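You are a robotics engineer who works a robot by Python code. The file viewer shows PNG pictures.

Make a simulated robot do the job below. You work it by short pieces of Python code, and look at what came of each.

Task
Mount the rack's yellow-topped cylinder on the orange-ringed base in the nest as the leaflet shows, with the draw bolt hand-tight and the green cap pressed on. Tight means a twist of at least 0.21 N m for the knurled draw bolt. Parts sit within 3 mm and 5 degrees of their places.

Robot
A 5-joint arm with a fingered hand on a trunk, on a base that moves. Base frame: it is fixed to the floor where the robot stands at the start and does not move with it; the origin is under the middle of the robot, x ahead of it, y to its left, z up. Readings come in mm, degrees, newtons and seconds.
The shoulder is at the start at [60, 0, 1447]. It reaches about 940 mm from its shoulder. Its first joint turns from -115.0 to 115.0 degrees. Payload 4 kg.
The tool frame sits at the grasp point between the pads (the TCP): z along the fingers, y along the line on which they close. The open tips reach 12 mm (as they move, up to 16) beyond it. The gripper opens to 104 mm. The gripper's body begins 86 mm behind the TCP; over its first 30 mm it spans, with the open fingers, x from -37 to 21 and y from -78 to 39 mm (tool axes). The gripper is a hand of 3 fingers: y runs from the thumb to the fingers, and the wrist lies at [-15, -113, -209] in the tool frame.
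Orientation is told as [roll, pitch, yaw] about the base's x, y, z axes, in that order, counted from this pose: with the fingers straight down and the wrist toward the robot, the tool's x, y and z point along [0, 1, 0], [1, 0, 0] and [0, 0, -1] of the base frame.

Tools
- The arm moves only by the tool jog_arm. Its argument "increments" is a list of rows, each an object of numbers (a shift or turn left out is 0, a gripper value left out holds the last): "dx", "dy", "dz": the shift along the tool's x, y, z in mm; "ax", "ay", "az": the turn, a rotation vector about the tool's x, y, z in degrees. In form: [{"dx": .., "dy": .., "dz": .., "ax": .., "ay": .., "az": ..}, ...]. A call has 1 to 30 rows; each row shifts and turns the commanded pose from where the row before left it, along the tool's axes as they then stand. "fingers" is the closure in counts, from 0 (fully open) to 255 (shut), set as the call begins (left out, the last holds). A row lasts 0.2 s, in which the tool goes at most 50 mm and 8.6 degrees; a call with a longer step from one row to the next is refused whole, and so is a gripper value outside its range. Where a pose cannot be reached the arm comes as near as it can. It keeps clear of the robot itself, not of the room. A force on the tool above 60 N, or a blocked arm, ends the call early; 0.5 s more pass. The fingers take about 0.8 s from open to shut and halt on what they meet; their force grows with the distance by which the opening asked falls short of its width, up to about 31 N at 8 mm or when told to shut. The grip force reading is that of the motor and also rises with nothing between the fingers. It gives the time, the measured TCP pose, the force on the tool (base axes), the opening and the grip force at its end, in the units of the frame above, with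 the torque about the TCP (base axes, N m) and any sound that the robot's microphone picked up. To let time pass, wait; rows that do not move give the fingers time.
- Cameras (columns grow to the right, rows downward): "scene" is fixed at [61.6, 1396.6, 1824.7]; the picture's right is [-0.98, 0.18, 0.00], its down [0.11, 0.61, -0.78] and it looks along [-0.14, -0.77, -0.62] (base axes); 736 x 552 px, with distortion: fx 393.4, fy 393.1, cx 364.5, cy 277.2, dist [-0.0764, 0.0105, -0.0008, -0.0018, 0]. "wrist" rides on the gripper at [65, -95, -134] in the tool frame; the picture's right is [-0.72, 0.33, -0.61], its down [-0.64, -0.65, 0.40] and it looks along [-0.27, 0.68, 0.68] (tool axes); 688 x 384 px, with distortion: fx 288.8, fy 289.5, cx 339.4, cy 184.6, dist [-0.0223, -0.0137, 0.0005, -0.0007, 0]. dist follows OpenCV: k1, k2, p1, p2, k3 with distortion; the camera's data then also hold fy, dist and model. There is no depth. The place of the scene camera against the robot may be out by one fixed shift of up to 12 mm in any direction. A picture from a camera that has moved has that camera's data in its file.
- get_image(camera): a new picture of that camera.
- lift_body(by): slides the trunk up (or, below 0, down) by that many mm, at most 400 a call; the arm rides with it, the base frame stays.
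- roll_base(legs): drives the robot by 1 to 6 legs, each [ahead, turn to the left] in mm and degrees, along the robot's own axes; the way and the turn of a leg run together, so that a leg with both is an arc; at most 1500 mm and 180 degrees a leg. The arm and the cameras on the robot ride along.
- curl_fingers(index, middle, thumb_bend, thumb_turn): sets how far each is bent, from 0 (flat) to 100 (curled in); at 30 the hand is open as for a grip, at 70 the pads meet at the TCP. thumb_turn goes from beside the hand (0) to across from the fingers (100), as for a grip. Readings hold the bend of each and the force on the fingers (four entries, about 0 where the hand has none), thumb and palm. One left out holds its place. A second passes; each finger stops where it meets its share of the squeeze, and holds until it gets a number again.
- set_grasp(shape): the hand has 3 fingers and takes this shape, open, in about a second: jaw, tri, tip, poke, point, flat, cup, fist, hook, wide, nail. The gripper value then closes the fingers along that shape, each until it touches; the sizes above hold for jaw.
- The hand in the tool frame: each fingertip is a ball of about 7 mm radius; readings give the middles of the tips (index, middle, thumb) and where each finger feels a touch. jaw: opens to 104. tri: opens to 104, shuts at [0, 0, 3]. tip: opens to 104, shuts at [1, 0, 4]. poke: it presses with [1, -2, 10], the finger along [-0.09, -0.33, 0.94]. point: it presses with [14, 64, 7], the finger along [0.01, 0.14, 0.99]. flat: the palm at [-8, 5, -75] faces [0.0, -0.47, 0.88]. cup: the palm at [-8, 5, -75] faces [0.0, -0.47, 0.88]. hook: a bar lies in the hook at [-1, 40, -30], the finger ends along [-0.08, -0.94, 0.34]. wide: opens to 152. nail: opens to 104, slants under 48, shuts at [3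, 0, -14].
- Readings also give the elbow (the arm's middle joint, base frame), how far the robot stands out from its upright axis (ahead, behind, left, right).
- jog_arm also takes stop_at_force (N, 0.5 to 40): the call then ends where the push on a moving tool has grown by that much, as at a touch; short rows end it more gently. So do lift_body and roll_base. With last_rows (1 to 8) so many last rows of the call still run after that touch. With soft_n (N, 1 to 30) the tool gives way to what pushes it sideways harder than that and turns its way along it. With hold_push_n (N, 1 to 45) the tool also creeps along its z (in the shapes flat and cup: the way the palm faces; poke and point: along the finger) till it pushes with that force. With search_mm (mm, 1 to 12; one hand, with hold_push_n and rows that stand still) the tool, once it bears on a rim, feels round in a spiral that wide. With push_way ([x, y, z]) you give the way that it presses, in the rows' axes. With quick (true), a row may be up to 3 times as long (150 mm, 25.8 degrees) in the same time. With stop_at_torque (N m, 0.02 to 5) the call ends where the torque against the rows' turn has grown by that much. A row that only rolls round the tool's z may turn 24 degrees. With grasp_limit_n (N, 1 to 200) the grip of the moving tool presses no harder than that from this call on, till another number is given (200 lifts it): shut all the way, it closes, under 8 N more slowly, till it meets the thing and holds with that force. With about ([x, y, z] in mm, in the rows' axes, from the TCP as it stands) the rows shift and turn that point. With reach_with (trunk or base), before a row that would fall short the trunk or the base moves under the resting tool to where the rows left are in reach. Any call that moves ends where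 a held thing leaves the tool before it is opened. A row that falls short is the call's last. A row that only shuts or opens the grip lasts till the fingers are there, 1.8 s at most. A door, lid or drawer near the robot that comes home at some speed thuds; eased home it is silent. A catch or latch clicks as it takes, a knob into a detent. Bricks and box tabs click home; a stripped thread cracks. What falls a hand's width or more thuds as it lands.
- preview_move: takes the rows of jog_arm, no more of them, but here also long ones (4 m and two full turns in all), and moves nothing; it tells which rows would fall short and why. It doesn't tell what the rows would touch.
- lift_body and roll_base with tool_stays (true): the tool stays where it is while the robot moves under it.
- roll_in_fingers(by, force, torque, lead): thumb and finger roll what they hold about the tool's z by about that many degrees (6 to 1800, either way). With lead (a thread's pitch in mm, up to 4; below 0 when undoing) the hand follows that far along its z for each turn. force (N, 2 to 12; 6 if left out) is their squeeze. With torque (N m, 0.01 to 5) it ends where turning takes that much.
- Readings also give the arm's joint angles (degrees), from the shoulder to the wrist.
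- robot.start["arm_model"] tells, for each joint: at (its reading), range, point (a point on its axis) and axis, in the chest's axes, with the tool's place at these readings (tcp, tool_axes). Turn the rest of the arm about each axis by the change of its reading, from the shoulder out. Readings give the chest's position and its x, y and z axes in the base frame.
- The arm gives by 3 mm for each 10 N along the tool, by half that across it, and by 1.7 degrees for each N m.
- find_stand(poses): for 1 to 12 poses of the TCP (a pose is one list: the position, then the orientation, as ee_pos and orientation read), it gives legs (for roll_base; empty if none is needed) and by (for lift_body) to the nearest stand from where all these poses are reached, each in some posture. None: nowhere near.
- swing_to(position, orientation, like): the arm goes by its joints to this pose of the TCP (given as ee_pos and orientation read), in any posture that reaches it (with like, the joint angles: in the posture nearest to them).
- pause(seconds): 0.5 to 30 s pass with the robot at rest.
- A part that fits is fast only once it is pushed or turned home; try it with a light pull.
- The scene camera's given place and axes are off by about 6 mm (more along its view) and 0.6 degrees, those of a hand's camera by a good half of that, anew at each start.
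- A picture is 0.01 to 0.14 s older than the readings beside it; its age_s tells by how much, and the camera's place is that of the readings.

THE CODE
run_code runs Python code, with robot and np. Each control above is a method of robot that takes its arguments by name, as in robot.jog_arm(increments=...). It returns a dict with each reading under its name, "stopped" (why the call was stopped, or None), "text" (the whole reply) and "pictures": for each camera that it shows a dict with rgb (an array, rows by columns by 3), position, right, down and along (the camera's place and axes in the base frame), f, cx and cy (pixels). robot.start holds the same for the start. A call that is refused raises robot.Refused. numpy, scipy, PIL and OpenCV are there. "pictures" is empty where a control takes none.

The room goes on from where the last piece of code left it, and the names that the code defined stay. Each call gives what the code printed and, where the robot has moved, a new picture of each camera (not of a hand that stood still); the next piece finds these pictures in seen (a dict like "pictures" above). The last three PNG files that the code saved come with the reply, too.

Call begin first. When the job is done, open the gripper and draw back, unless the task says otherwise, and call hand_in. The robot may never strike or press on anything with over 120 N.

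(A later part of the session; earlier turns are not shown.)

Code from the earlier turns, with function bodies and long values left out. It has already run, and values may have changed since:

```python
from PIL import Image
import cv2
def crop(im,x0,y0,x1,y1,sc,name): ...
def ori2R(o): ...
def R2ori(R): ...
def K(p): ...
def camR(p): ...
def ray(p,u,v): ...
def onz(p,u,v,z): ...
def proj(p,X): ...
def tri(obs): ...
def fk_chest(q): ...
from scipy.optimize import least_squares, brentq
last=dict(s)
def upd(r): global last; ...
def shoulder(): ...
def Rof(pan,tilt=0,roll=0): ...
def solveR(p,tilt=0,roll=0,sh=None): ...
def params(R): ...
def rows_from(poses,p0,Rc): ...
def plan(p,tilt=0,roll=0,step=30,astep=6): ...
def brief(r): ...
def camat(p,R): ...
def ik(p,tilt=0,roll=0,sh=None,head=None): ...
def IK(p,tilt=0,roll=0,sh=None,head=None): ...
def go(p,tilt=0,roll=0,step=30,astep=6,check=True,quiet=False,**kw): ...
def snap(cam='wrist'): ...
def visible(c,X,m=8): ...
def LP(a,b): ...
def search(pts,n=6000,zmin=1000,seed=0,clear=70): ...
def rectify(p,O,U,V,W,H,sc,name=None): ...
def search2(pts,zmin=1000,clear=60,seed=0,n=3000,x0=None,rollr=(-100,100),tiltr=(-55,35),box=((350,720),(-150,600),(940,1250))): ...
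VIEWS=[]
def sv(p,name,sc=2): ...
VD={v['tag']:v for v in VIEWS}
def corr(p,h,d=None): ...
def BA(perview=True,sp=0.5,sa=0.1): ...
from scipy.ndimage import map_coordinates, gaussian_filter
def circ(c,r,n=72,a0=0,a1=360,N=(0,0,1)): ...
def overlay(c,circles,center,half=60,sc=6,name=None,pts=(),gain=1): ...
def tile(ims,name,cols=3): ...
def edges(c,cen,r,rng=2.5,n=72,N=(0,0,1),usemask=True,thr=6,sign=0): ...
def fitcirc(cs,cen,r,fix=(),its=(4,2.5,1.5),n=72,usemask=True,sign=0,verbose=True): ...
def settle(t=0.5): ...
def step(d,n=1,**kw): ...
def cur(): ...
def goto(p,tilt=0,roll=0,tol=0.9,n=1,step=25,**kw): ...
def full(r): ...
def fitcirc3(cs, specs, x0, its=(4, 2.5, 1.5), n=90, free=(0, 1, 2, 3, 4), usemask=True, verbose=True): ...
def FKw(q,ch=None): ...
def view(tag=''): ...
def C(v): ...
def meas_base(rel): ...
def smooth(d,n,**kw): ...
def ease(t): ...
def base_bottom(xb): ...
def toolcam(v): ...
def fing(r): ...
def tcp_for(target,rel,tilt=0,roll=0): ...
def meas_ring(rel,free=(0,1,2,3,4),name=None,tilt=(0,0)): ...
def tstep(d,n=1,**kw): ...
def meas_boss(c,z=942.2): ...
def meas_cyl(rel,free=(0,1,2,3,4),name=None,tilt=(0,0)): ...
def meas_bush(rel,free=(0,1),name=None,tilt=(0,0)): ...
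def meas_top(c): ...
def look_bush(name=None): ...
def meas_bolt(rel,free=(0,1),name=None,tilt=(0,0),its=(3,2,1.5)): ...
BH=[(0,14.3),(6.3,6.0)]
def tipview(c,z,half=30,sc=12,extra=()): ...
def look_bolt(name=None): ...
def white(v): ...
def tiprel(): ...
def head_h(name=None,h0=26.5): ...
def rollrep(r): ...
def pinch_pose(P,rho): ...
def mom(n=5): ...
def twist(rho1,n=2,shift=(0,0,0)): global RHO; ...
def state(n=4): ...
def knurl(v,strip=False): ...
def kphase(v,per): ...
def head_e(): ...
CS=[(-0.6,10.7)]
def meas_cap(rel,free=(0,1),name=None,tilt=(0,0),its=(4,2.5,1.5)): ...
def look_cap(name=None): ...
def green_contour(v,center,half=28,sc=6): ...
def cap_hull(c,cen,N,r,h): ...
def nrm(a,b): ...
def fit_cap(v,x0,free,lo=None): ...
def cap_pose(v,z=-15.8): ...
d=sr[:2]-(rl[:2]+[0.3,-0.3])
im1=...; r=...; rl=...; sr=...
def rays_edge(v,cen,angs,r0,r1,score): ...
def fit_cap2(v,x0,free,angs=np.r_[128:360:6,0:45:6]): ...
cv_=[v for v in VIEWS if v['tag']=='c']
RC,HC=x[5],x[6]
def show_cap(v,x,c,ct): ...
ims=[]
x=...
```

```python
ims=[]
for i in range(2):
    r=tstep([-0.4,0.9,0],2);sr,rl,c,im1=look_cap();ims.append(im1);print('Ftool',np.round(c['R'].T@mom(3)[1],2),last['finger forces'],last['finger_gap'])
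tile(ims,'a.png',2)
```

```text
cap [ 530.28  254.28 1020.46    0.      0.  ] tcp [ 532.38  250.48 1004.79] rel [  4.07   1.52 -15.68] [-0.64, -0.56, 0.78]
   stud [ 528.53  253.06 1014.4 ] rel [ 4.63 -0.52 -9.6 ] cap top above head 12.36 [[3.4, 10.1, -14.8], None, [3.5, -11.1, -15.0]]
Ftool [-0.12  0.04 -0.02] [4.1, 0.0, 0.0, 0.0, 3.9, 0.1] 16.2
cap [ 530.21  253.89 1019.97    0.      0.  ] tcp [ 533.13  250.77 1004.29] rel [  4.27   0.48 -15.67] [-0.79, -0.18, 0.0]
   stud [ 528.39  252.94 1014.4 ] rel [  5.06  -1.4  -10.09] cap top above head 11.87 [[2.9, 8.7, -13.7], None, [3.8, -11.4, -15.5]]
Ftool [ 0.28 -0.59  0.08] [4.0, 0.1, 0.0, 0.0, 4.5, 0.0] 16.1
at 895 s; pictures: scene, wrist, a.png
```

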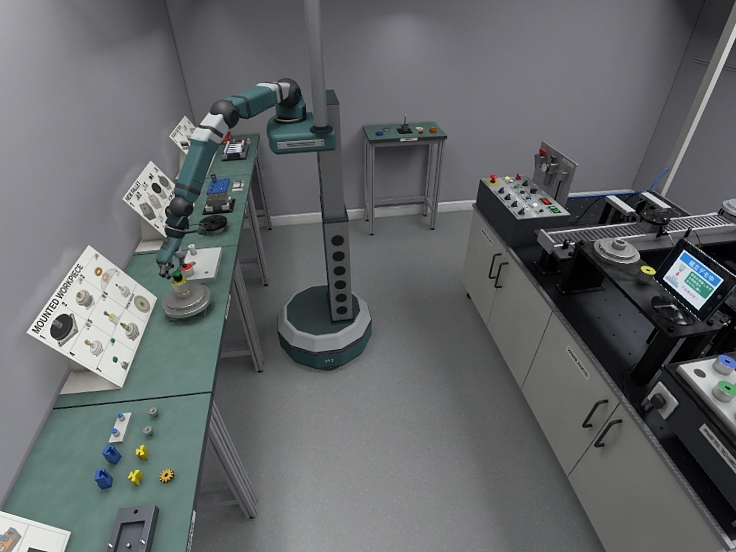

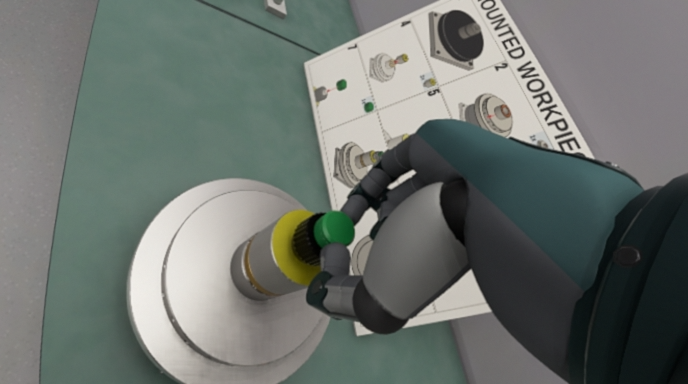

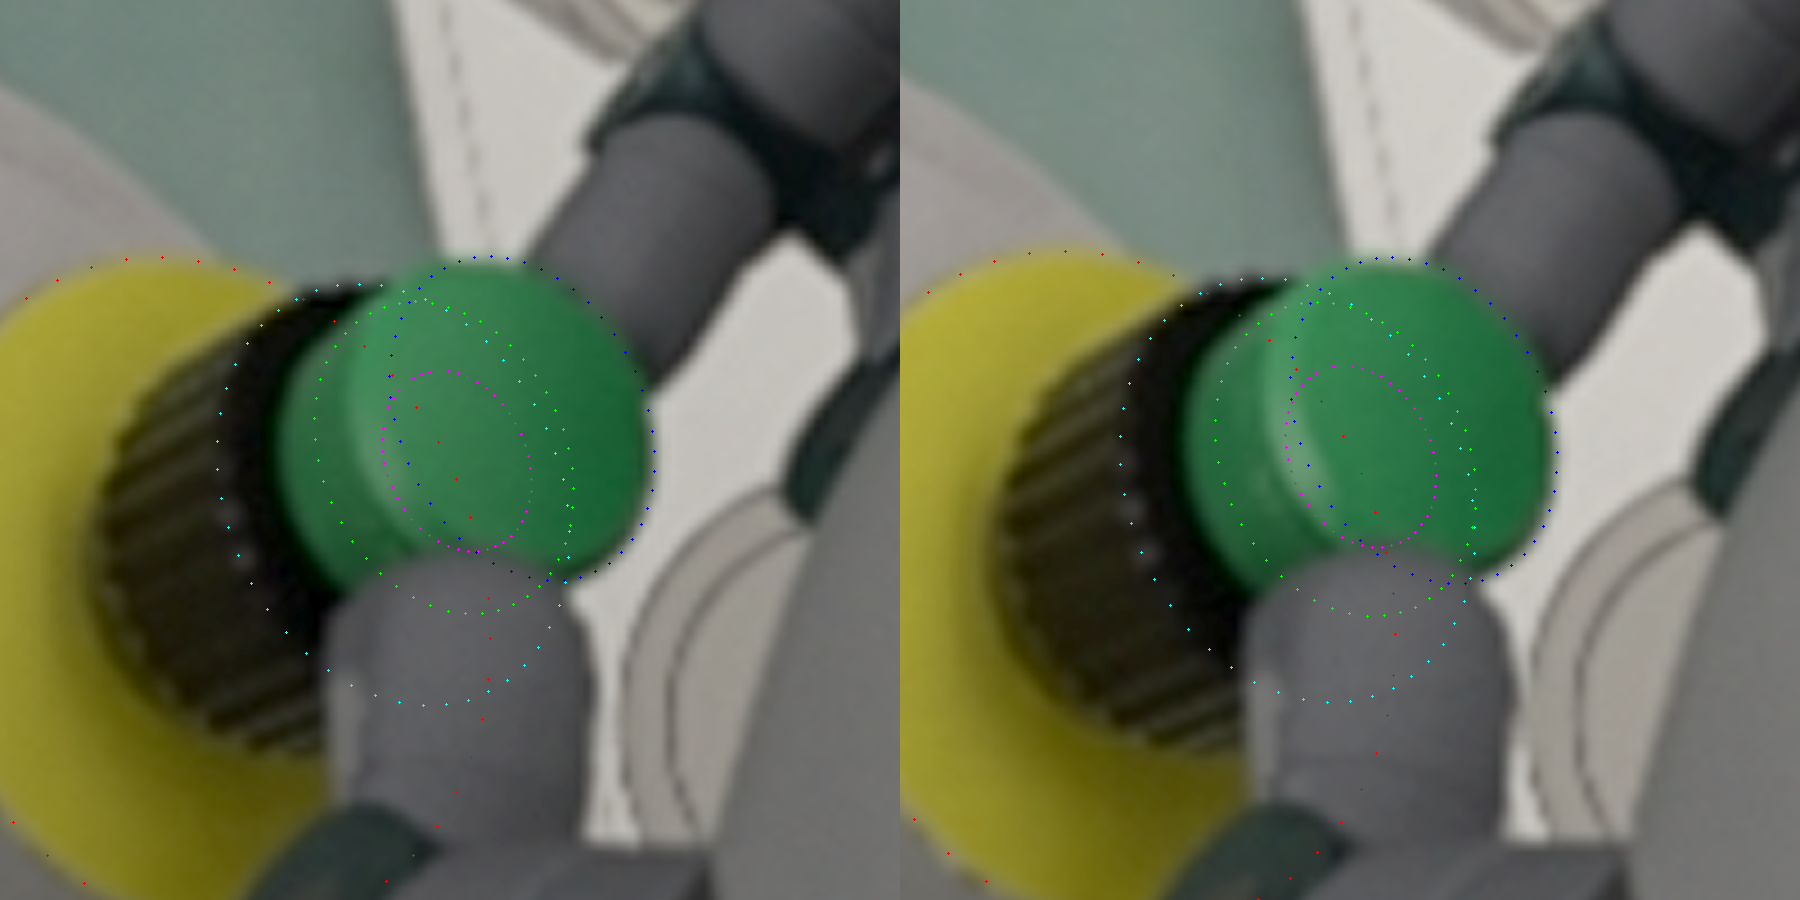

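```python
r=upd(robot.pause(seconds=1.0))
print(r['text'])
```

```text
time_s: 896.0
ee_pos: [534.2, 251.3, 1003.3]
orientation: [0.1, 0.2, 50.2]
contact_force: [-1.1, -0.3, 1.2]
mean force: [-0.56, -0.11, 0.04]
moment: [-0.01, -0.05, -0.02]
finger_gap: 16.1
grasp_force: 4.7
shape: nail
bend: [73.0, 100.0, 50.0, 100.0]
finger forces: [4.0, 0.0, 0.1, 0.0, 4.4, 0.1]
fingertips: [[3.1, 13.4, -13.8], [-9.2, -2.9, -56.8], [1.9, -17.5, -15.9]]
touch: [[2.8, 9.1, -13.8], -, [3.4, -11.5, -15.1]]
joint angles: [-51.0, 83.5, 0.0, 53.7, 0.0, 6.0, 0.1]
elbow: [301.8, -53.6, 1447.6]
trunk travel left (down, up): [-960.0, 30.0]
robot x, y, heading: [25.3, -313.3, -0.7]
stands out: [546.0, 286.0, 622.0, 326.0]
chest position: [23.5, -314.9, 1447.5]
chest axes: [[0.9999, -0.0108, 0.0], [0.0108, 0.9999, -0.0002], [0.0, 0.0002, 1.0]]
at 896 s; pictures: scene, wrist
```

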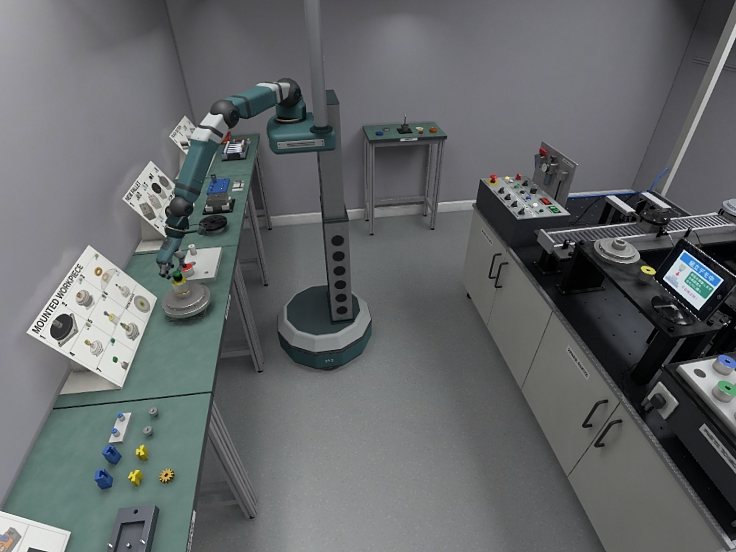

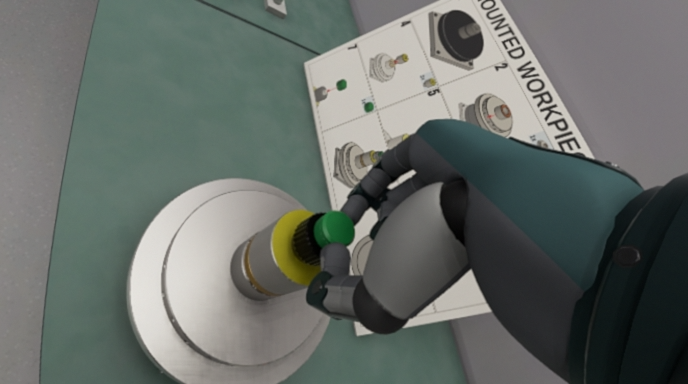

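```python
sr,rel_,c,im=look_cap('cap0.png')
print(rel_, cur()[0])
M,F,sd=mom(4);print(cur()[1].T@F, M)
```

```text
cap [ 530.24  253.91 1019.97    0.      0.  ] tcp [ 533.13  250.77 1004.29] rel [  4.26   0.51 -15.67] [-0.95, -0.6, -0.23]
   stud [ 528.33  252.92 1014.4 ] rel [  5.09  -1.46 -10.09] cap top above head 11.87 [[3.4, 9.4, -13.9], None, [4.2, -11.1, -14.5]]
[  4.26090675   0.51462262 -15.6736072 ] [ 533.38779541  250.84817645 1003.90283321]
[-0.49408423 -0.71143383 -0.22338067] [-0.005   0.0125  0.01  ]
at 898 s; pictures: scene, wrist, cap0.png
```

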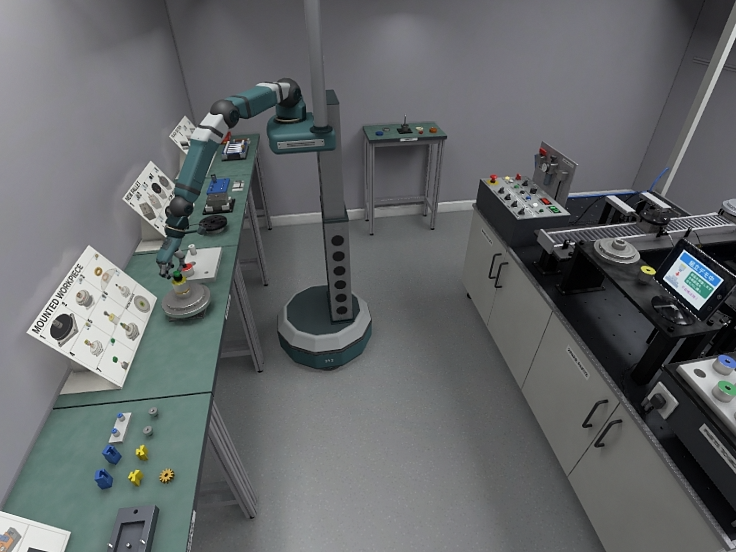

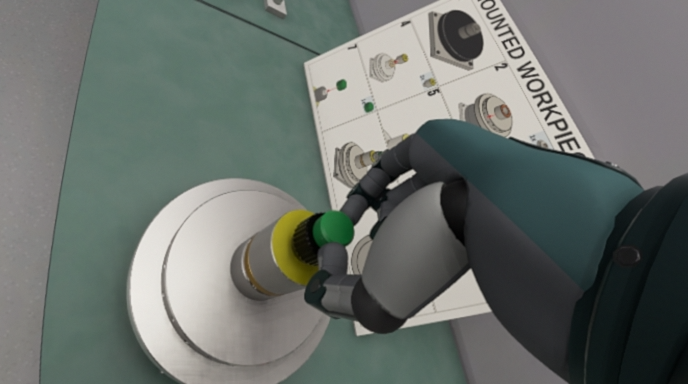

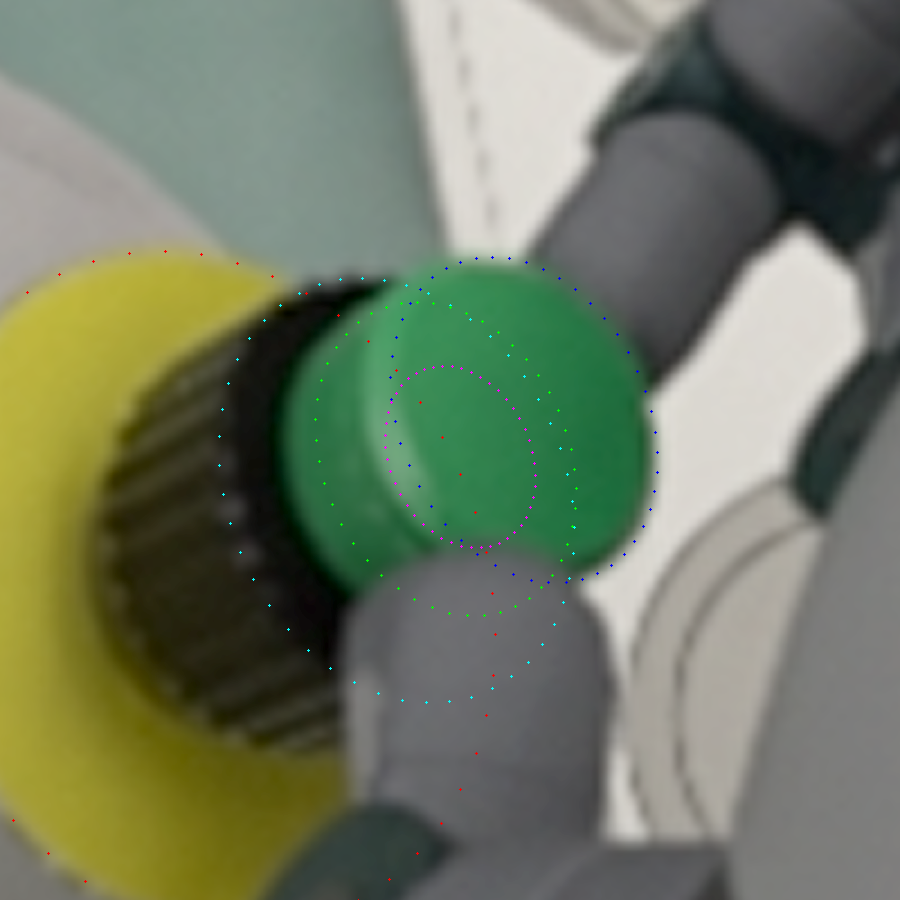

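```python
ims=[]
for k,d in enumerate([[0.2,-0.3,0.7],[0,0,0.7]]):
    r=tstep(d,2,stop_at_force=3)
    print(r['stopped'], [l for l in r['text'].split('\n') if 'sound' in l or 'click' in l or 'heard' in l])
    M,F,sd=mom(3);print('Ftool',np.round(cur()[1].T@F,2),np.round(cur()[0],2),last['finger_gap'],last['finger forces'])
    sr,rel_,c,im=look_cap();ims.append(im)
    if F[2]>2.0: break
tile(ims,'cap1.png',2)
```

```text
None []
Ftool [-2.47 -0.26 -0.36] [ 532.38  251.33 1004.36] 15.4 [5.3, 0.0, 0.0, 0.1, 5.2, 0.0]
cap [ 529.64  253.95 1020.09    0.      0.  ] tcp [ 532.59  250.96 1004.41] rel [  4.21   0.36 -15.67] [2.08, -1.78, 0.02]
   stud [ 528.94  252.78 1014.4 ] rel [ 3.99 -0.98 -9.98] cap top above head 11.99 [[4.2, 9.2, -13.5], None, [3.5, -11.8, -13.7]]
None []
Ftool [-1.71 -0.51 -0.79] [ 531.87  251.08 1004.03] 15.1 [4.9, 0.0, 0.1, 0.1, 5.2, 0.1]
cap [ 529.47  253.75 1019.82    0.      0.  ] tcp [ 532.16  250.76 1004.14] rel [  4.     0.52 -15.67] [0.48, -0.78, 0.47]
   stud [ 528.68  252.54 1014.4 ] rel [  3.83  -0.9  -10.25] cap top above head 11.72 [[3.2, 9.7, -13.7], None, [3.4, -11.3, -14.8]]
at 904 s; pictures: scene, wrist, cap1.png
```

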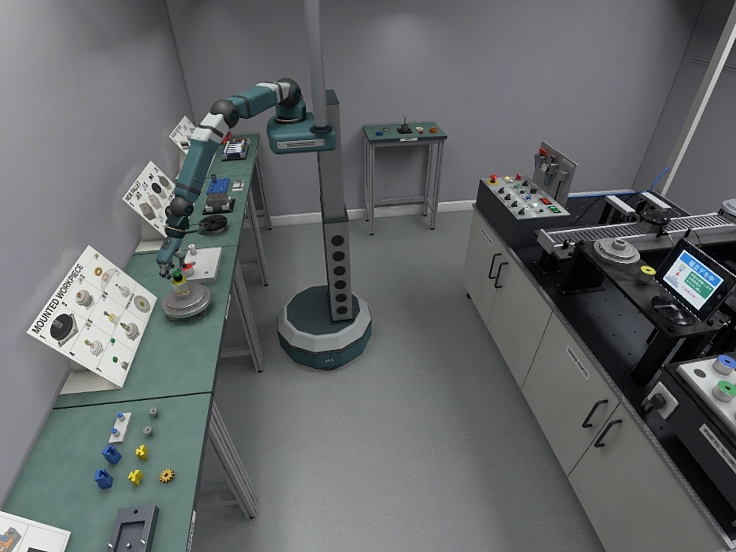

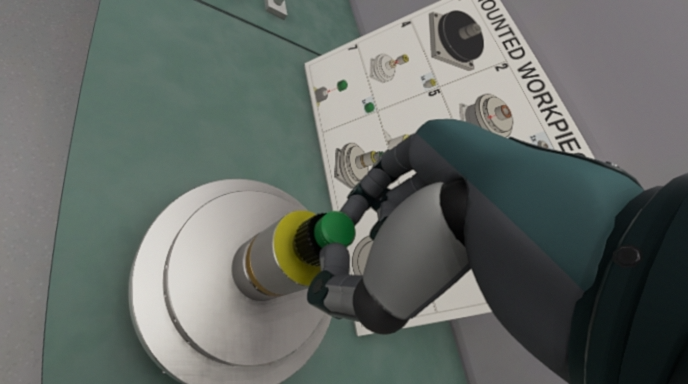

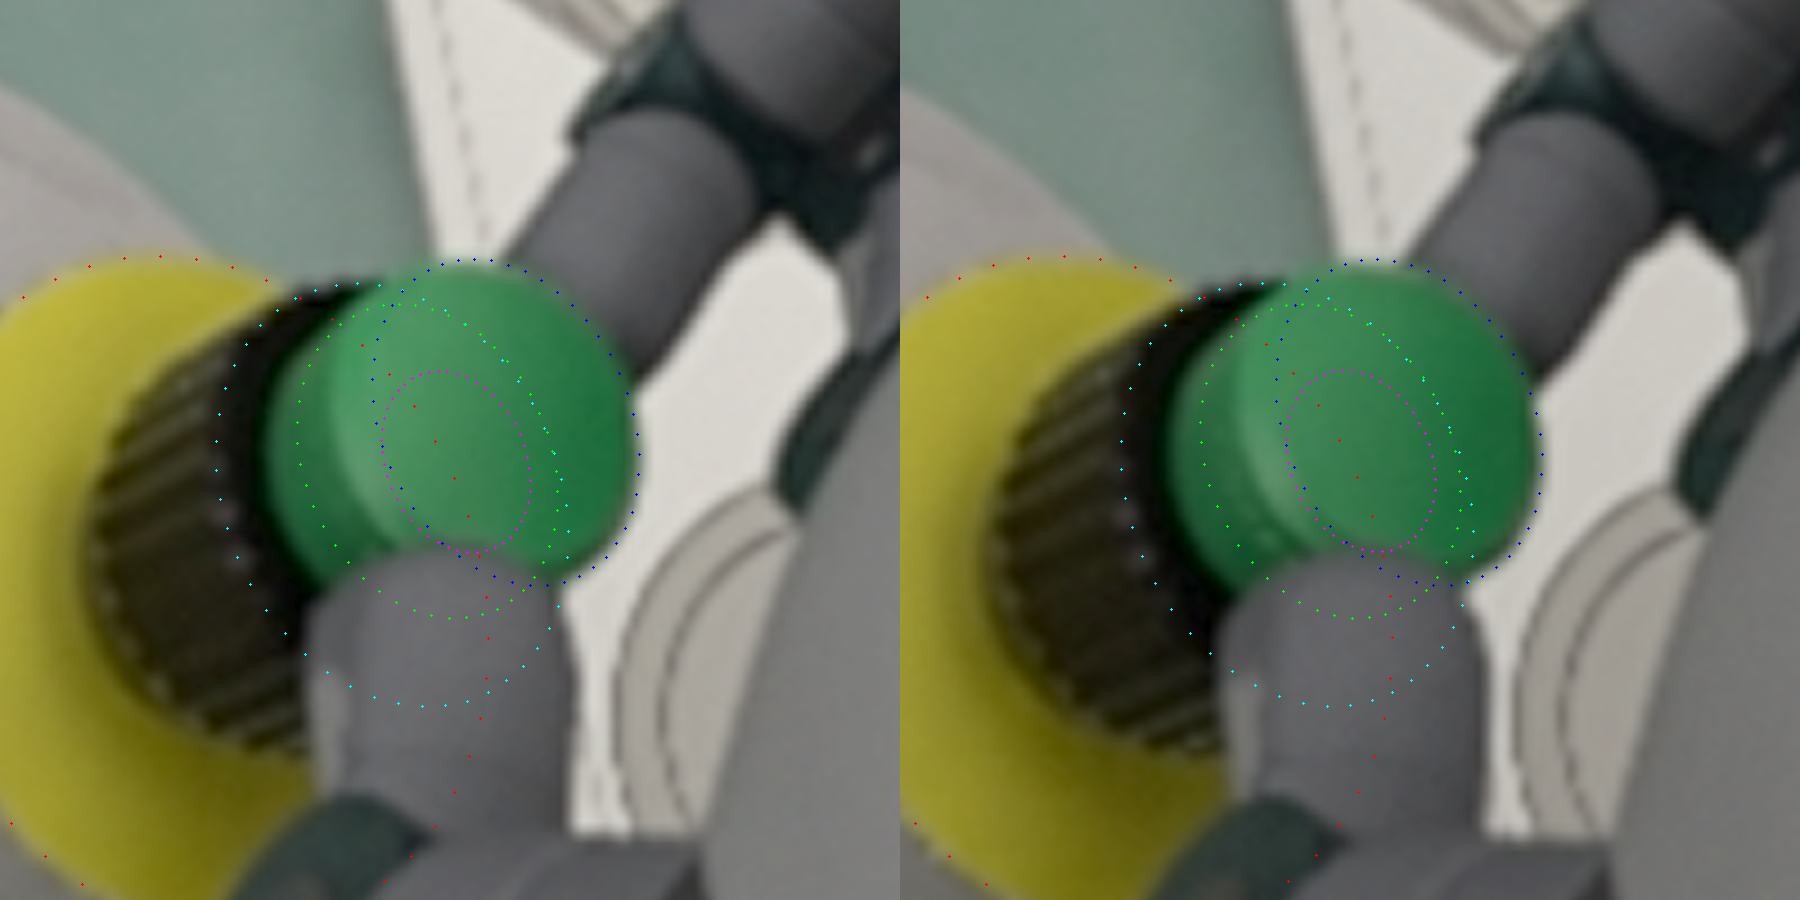

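```python
ims=[]
for k,d in enumerate([[-0.6,0.0,0.0]]):
    r=tstep(d,2,stop_at_force=3)
    print(r['stopped'])
    M,F,sd=mom(4);print('Ftool',np.round(cur()[1].T@F,2),np.round(cur()[0],2),last['finger_gap'],last['finger forces'])
    sr,rel_,c,im=look_cap();ims.append(im)
tile(ims,'cap1.png',1)
```

```text
None
Ftool [ 0.22 -1.41  0.36] [ 533.3   250.61 1003.82] 15.7 [4.0, 0.0, 0.0, 0.1, 5.4, 0.0]
cap [ 529.92  254.21 1019.59    0.      0.  ] tcp [ 533.5   250.52 1003.91] rel [  5.11   0.49 -15.67] [-0.95, -1.07, -0.89]
   stud [ 528.05  253.29 1014.4 ] rel [  5.96  -1.4  -10.48] cap top above head 11.49 [[3.8, 9.6, -13.1], None, [5.6, -11.2, -11.3]]
at 907 s; pictures: scene, wrist, cap1.png
```

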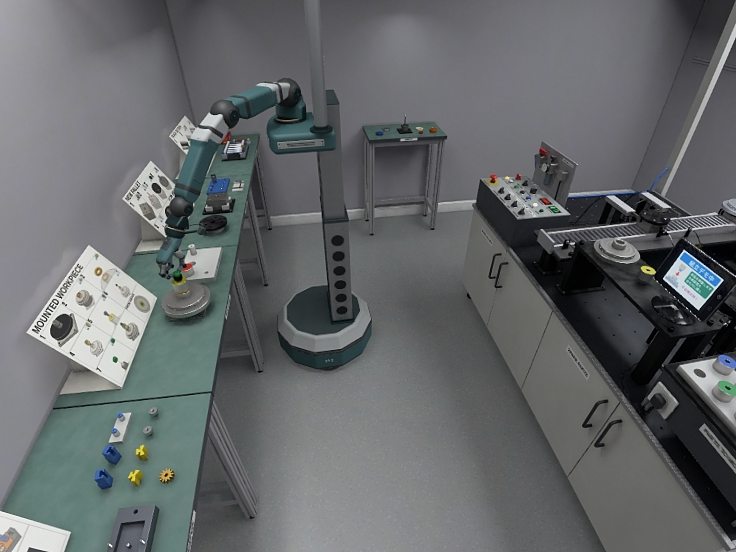

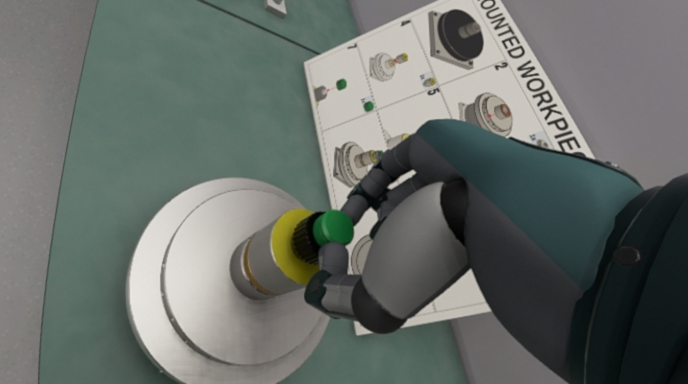

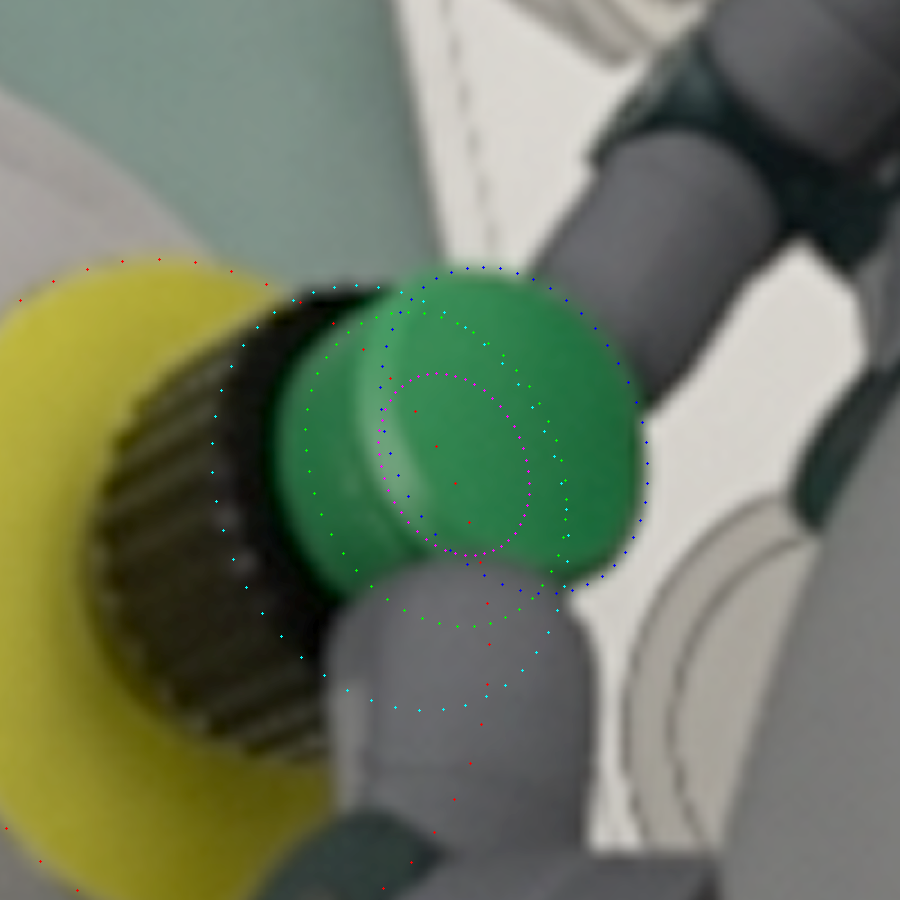

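```python
ims=[]
for k in range(2):
    r=upd(robot.jog_arm(increments=[{'dz':0.4,'dy':-0.15 if k==0 else 0}]*2,stop_at_force=3))
    print(r['stopped'])
    if k==0: print(r['text'])
    M,F,sd=mom(4);print('Ftool',np.round(cur()[1].T@F,2),np.round(cur()[0],2),last['finger_gap'],last['finger forces'])
    sr,rel_,c,im=look_cap();ims.append(im)
    if F[2]>1.5: break
tile(ims,'cap1.png',2)
```

```text
None
time_s: 907.7
ee_pos: [533.4, 250.8, 1002.0]
orientation: [0.0, 0.1, 50.2]
contact_force: [0.3, -1.5, 0.1]
moment: [0.01, 0.04, 0.01]
finger_gap: 15.7
grasp_force: 5.3
shape: nail
bend: [73.0, 100.0, 50.0, 100.0]
finger forces: [4.0, 0.1, 0.0, 0.0, 4.9, 0.0]
fingertips: [[3.1, 13.4, -13.8], [-9.2, -2.9, -56.8], [3.0, -17.0, -15.8]]
touch: [[3.0, 9.2, -13.5], -, [5.1, -11.0, -13.1]]
joint angles: [-51.0, 83.7, 0.0, 53.6, 0.0, 5.8, 0.0]
elbow: [300.4, -53.4, 1445.2]
joints allow a turn about the tool's z of: [0.0, 0.0]
trunk travel left (down, up): [-960.0, 30.0]
robot x, y, heading: [25.3, -313.3, -0.7]
stands out: [547.0, 286.0, 621.0, 326.0]
chest position: [23.4, -315.2, 1447.5]
chest axes: [[0.9999, -0.0108, 0.0001], [0.0108, 0.9999, 0.0], [-0.0001, 0.0, 1.0]]
Ftool [-0.39 -0.88 -0.47] [ 532.9   250.71 1002.37] 16.0 [4.0, 0.1, 0.0, 0.0, 4.3, 0.1]
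cap [ 530.23  253.96 1017.78    0.      0.  ] tcp [ 533.37  250.37 1002.11] rel [  4.71   0.72 -15.67] [-0.39, 0.08, 0.14]
   stud [ 527.78  252.72 1014.4 ] rel [  5.79  -1.8  -12.28] cap top above head 9.68 [[3.5, 9.6, -13.3], None, [4.8, -10.9, -13.0]]
None
Ftool [-1.06 -0.19 -2.04] [ 533.37  250.33 1002.18] 16.4 [6.3, 0.1, 0.0, 0.0, 4.6, 0.1]
cap [ 530.38  253.9  1017.42    0.      0.  ] tcp [ 533.35  250.3  1001.74] rel [  4.61   0.83 -15.67] [1.3, -0.84, 1.89]
   stud [ 527.69  252.76 1014.4 ] rel [  5.94  -1.76 -12.65] cap top above head 9.32 [[3.8, 9.7, -11.6], None, [3.8, -11.0, -13.4]]
at 914 s; pictures: scene, wrist, cap1.png
```

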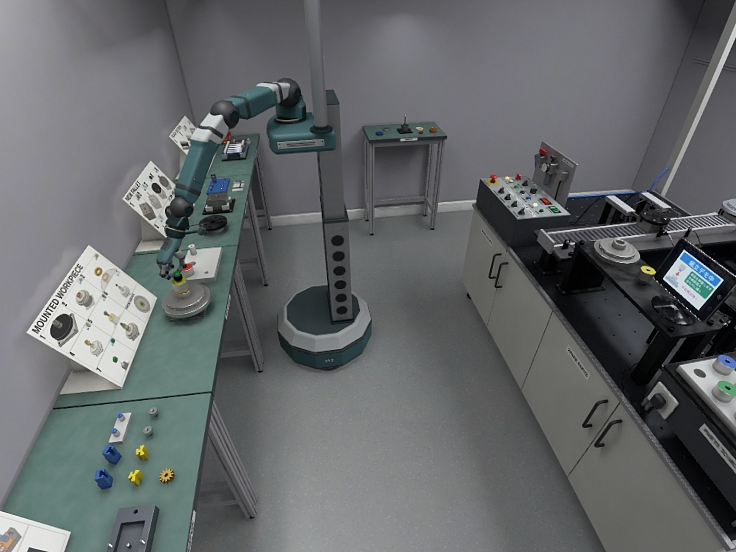

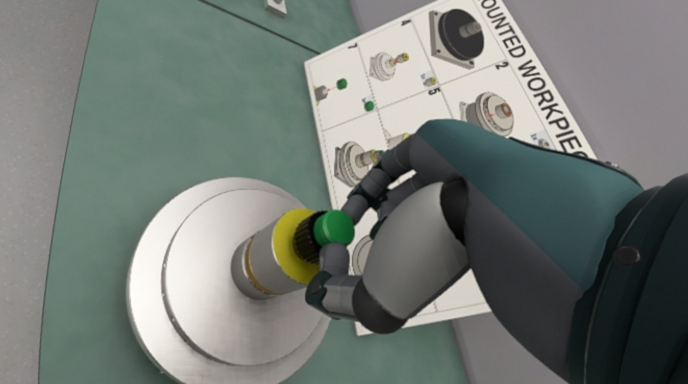

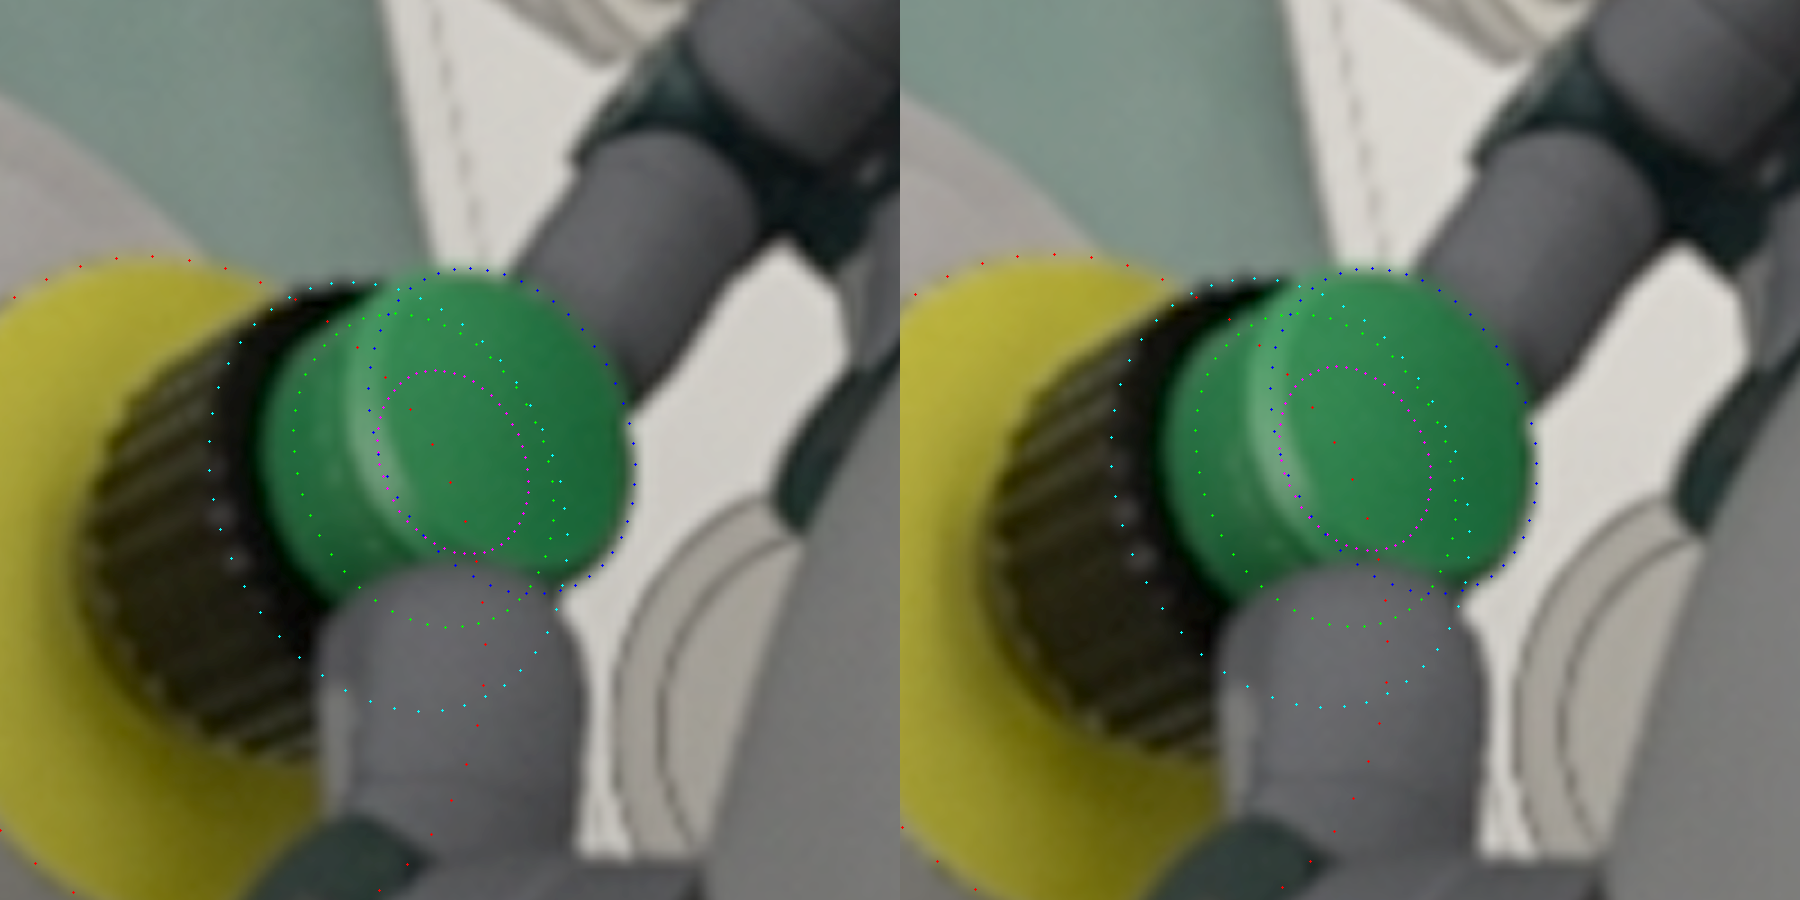

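```python
r=upd(robot.jog_arm(increments=[{'dz':-0.3},{},{},{}],fingers=190))
fing(r)
r=settle();fing(r)
c=C(view('capopen'))
overlay(c,[],np.array([528.2,253.2,1012]),60,8,'cap2.png',gain=1.4)
```

```text
{'stopped': None, 'ee_pos': [534.6, 251.5, 1000.0], 'mean force': [-0.23, -0.36, 0.74], 'finger_gap': 26.0, 'grasp_force': 0.2, 'finger forces': [0.1, 0.1, 0.0, 0.0, 0.1, 0.0], 'fingertips': [[1.9, 21.0, -13.5], [-9.0, -4.6, -51.7], [1.8, -21.1, -15.4]], 'touch': None}
{'stopped': None, 'ee_pos': [534.6, 251.5, 1000.1], 'mean force': [0.06, 0.12, -0.03], 'finger_gap': 26.0, 'grasp_force': 0.0, 'finger forces': [0.0, 0.1, 0.0, 0.0, 0.1, 0.0], 'fingertips': [[1.9, 21.0, -13.5], [-8.9, -3.4, -47.5], [1.8, -21.1, -15.4]], 'touch': None}
at 917 s; pictures: scene, wrist, cap2.png
```

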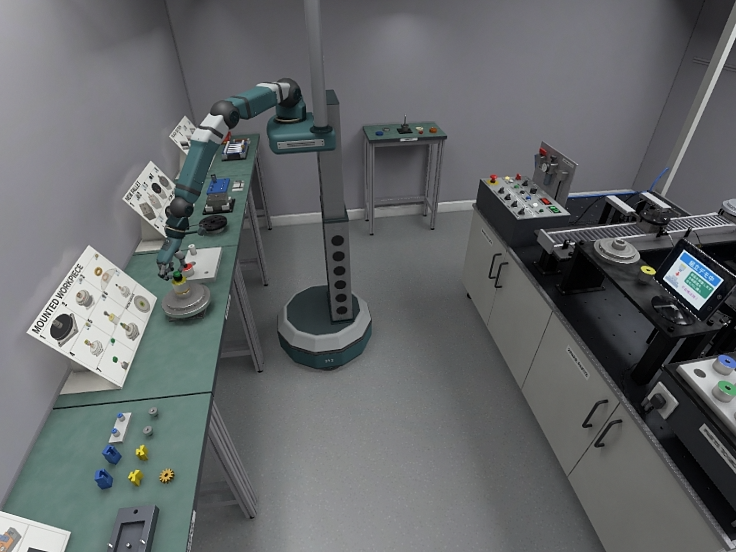

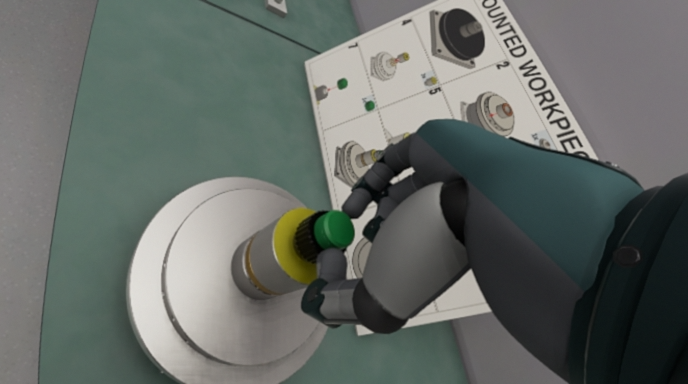

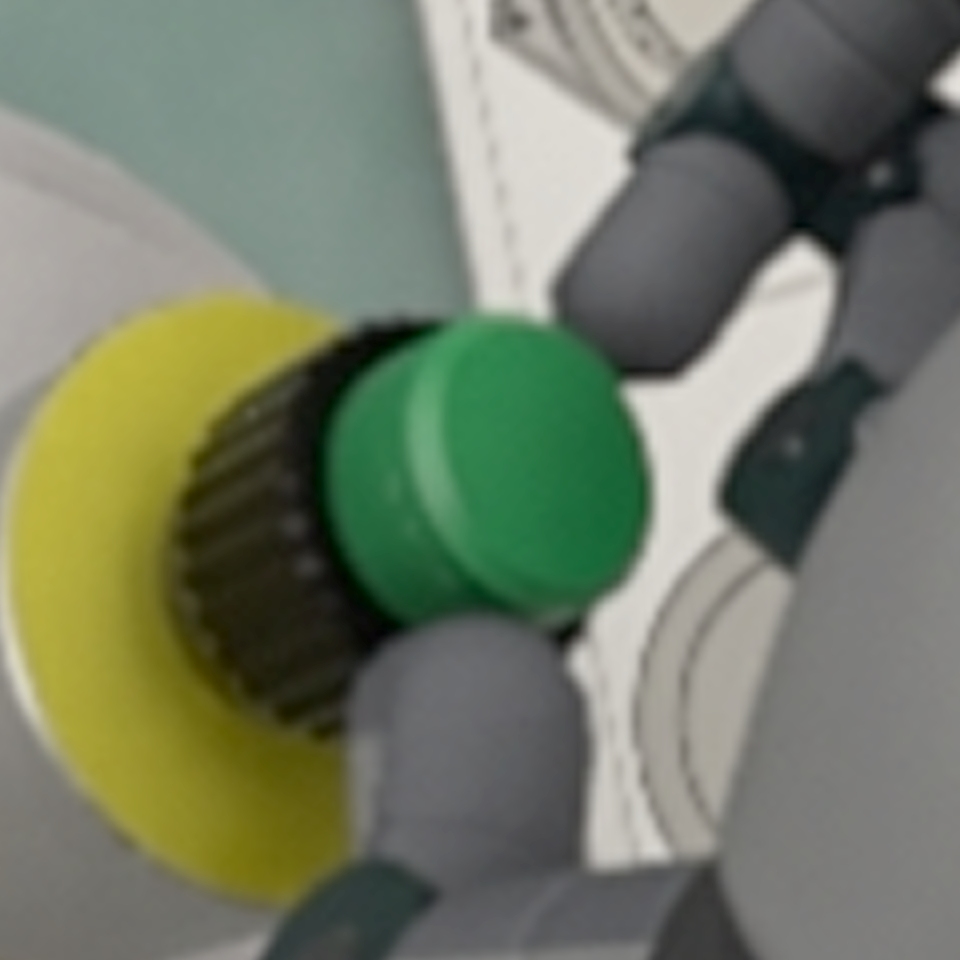

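```python
r=upd(robot.jog_arm(increments=[{'dz':-0.5},{'dz':-0.5},{},{}],fingers=172));fing(r)
r=step([0,0,20],8,stop_at_force=3);fing(r)
r=step([0,0,40],6);fing(r)
cA=C(view('capA'))
print(CS,BH)
overlay(cA,[],np.array([528.2,253.2,1005]),50,9,'cap2.png',gain=1.4)
```

```text
{'stopped': None, 'ee_pos': [533.3, 251.6, 1003.1], 'mean force': [0.09, 0.36, -0.19], 'finger_gap': 33.1, 'grasp_force': 0.0, 'finger forces': [0.0, 0.0, 0.1, 0.1, 0.1, 0.0], 'fingertips': [[1.7, 24.2, -12.5], [-8.9, -3.4, -47.5], [1.6, -24.8, -15.3]], 'touch': None}
{'stopped': None, 'ee_pos': [534.0, 250.1, 1022.3], 'mean force': None, 'finger_gap': 33.1, 'grasp_force': 0.2, 'finger forces': [0.0, 0.1, 0.1, 0.0, 0.1, 0.0], 'fingertips': [[1.7, 24.2, -12.5], [-8.9, -3.4, -47.5], [1.6, -24.8, -15.3]], 'touch': None}
{'stopped': None, 'ee_pos': [533.3, 252.3, 1063.3], 'mean force': None, 'finger_gap': 33.1, 'grasp_force': 0.1, 'finger forces': [0.0, 0.0, 0.1, 0.1, 0.1, 0.1], 'fingertips': [[1.7, 24.2, -12.5], [-8.9, -3.4, -47.5], [1.6, -24.8, -15.3]], 'touch': None}
[(-0.6, 10.7)] [(0, 14.3), (6.3, 6.0)]
at 922 s; pictures: scene, wrist, cap2.png
```

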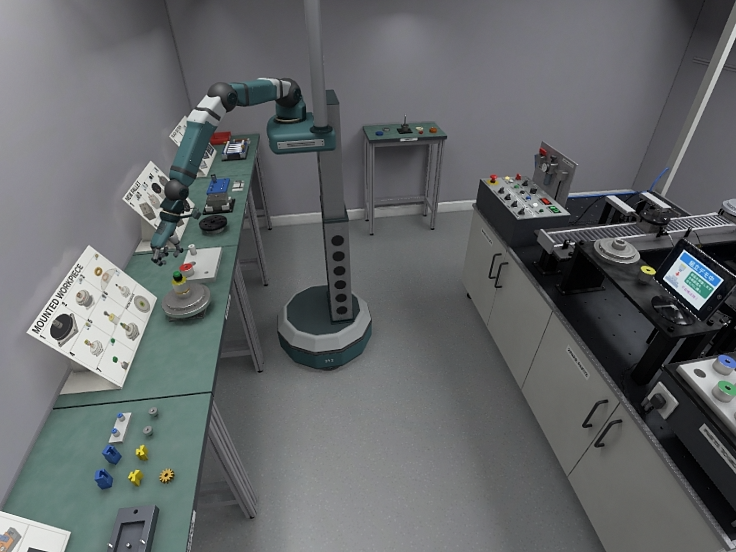

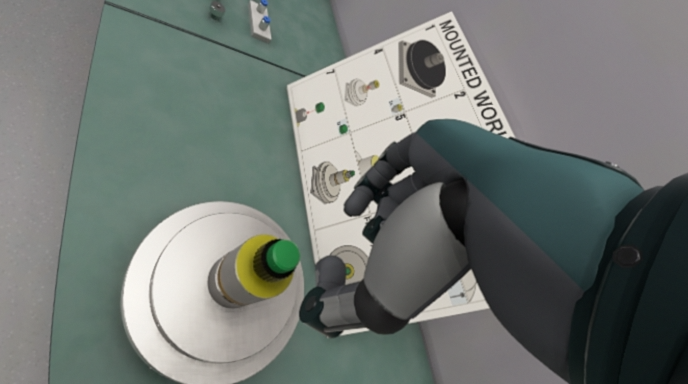

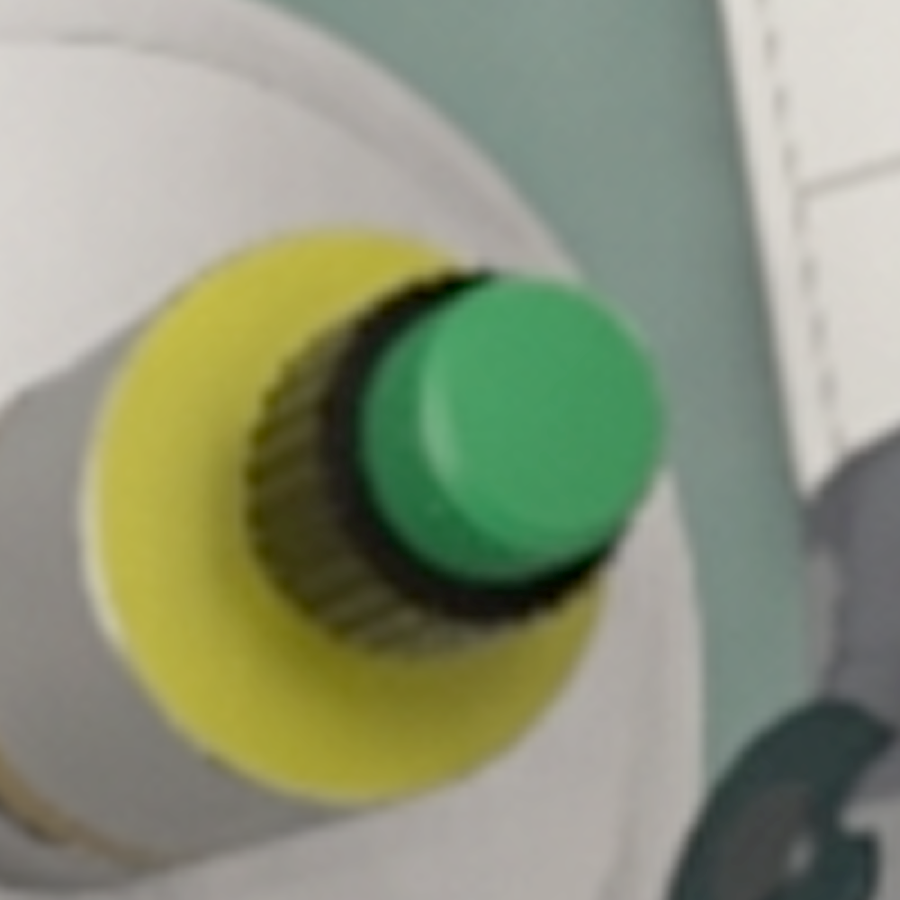

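```python
r=step([0,0,15],3)
r=upd(robot.set_grasp(shape='poke'));r=settle(1.0);fing(r);print(r['bend'])
fd=np.array([-0.09,-0.33,0.94])
for t in (-19,0,10,19):
    R_,pan=solveR(np.array([530,250,1050.]),t,0)
    print(t,np.round(R_@fd,2),pan)
    try: print(IK(np.array([530,250,1030.]),t,0))
    except Exception as e: print(e)
```

```text
{'stopped': None, 'ee_pos': [532.2, 251.3, 1078.0], 'mean force': [-0.15, 0.02, 0.06], 'finger_gap': 0.0, 'grasp_force': 0.0, 'finger forces': [0.0, 0.1, 0.0, 0.1, 0.0, 0.0], 'fingertips': [[1.7, 0.8, 3.1], [-8.7, -4.4, -47.3], [6.0, -3.3, -41.0]], 'touch': None}
[71.0, 93.0, 100.0, 100.0]
-19 [ 0.07 -0.06 -1.  ] 50.52186715149107
[-51.22186715  77.80769827  73.03044256 -26.83814083   0.        ]
0 [-0.14 -0.31 -0.94] 50.52186715149108
[-51.22186715  78.9455806   58.63967862   5.41474078   0.        ]
10 [-0.24 -0.43 -0.87] 50.52186715149107
[-51.22186715  84.56465214  43.03193747  25.40341039   0.        ]
19 [-0.32 -0.53 -0.78] 50.52186715149107
None
at 925 s; pictures: scene, wrist
```

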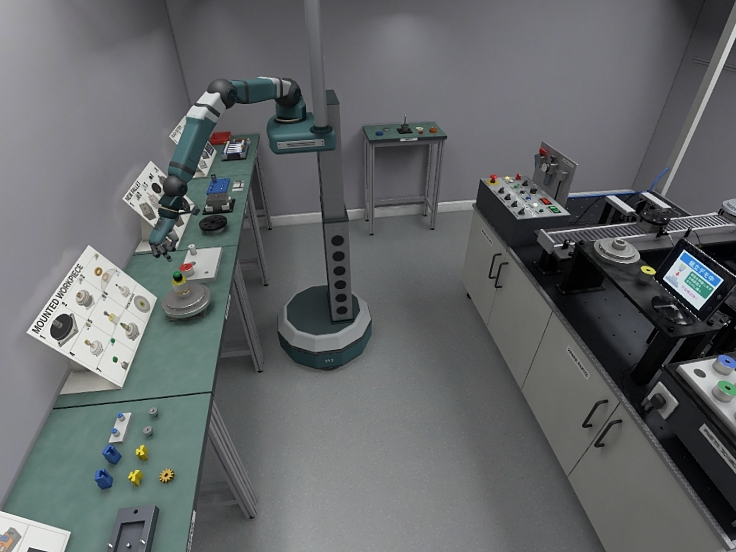

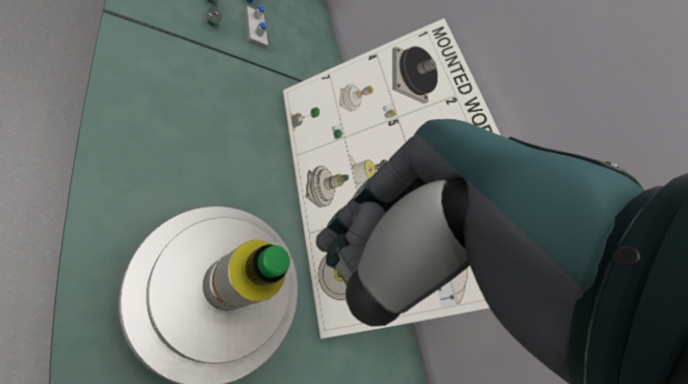

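```python
TIP=np.array([1.7,0.8,3.1])
go(tcp_for([528.2,253.2,1075],TIP,-19,0),-19,0,step=15,astep=4)
goto(tcp_for([528.2,253.2,1019.5+7+14],TIP,-19,0),-19,0,step=8,stop_at_force=4)
def look_press(tag,name=None):
    c=C(view(tag))
    y_,cc=fitcirc3([c],[(-22.4,24.5),(0,14.3)],[528.2,253.3,1008.1],free=(0,1),verbose=False)
    tp=c['p']+c['R']@np.array(last['fingertips'][0])
    k_,cc2=fitcirc3([c],[(-0.6,10.7)],[y_[0],y_[1],1019.5],free=(2,),verbose=False,usemask=False,its=(3,2,1.5))
    print('axis',np.round(y_[:3],2),'tip',np.round(tp,2),'tip-axis',np.round(tp[:2]-y_[:2],2),'cap',np.round(k_[2],2))
    im=overlay(c,cc+cc2,y_[:3]+[0,0,12],55,8,name,gain=1.4,pts=[tp,tp-[0,0,7],k_[:3]])
    return c,y_,tp,im
c,y_,tp,im=look_press('pr0','cap2.png')
```

```text
{'stopped': None, 'ee_pos': [530.1, 249.8, 1077.7], 'orientation': [0.0, -18.9, 50.7], 'contact_force': [-0.3, -0.6, -0.8], 'moment': [0.03, 0.02, -0.02], 'finger_gap': 0.0, 'grasp_force': 0.1, 'joint angles': [-51.3, 70.4, 0.0, 79.1, 0.0, -25.5, 0.0]}
{'stopped': None, 'ee_pos': [527.9, 250.9, 1042.5], 'orientation': [0.1, -18.9, 50.7], 'contact_force': [0.0, -0.7, -0.5], 'moment': [0.0, -0.01, 0.01], 'finger_gap': 0.0, 'grasp_force': 0.0, 'joint angles': [-51.3, 75.7, 0.0, 74.9, 0.0, -26.5, 0.0]}
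axis [ 527.34  252.54 1008.1 ] tip [ 527.92  253.28 1040.02] tip-axis [0.58 0.73] cap 1018.81
at 930 s; pictures: scene, wrist, cap2.png
```

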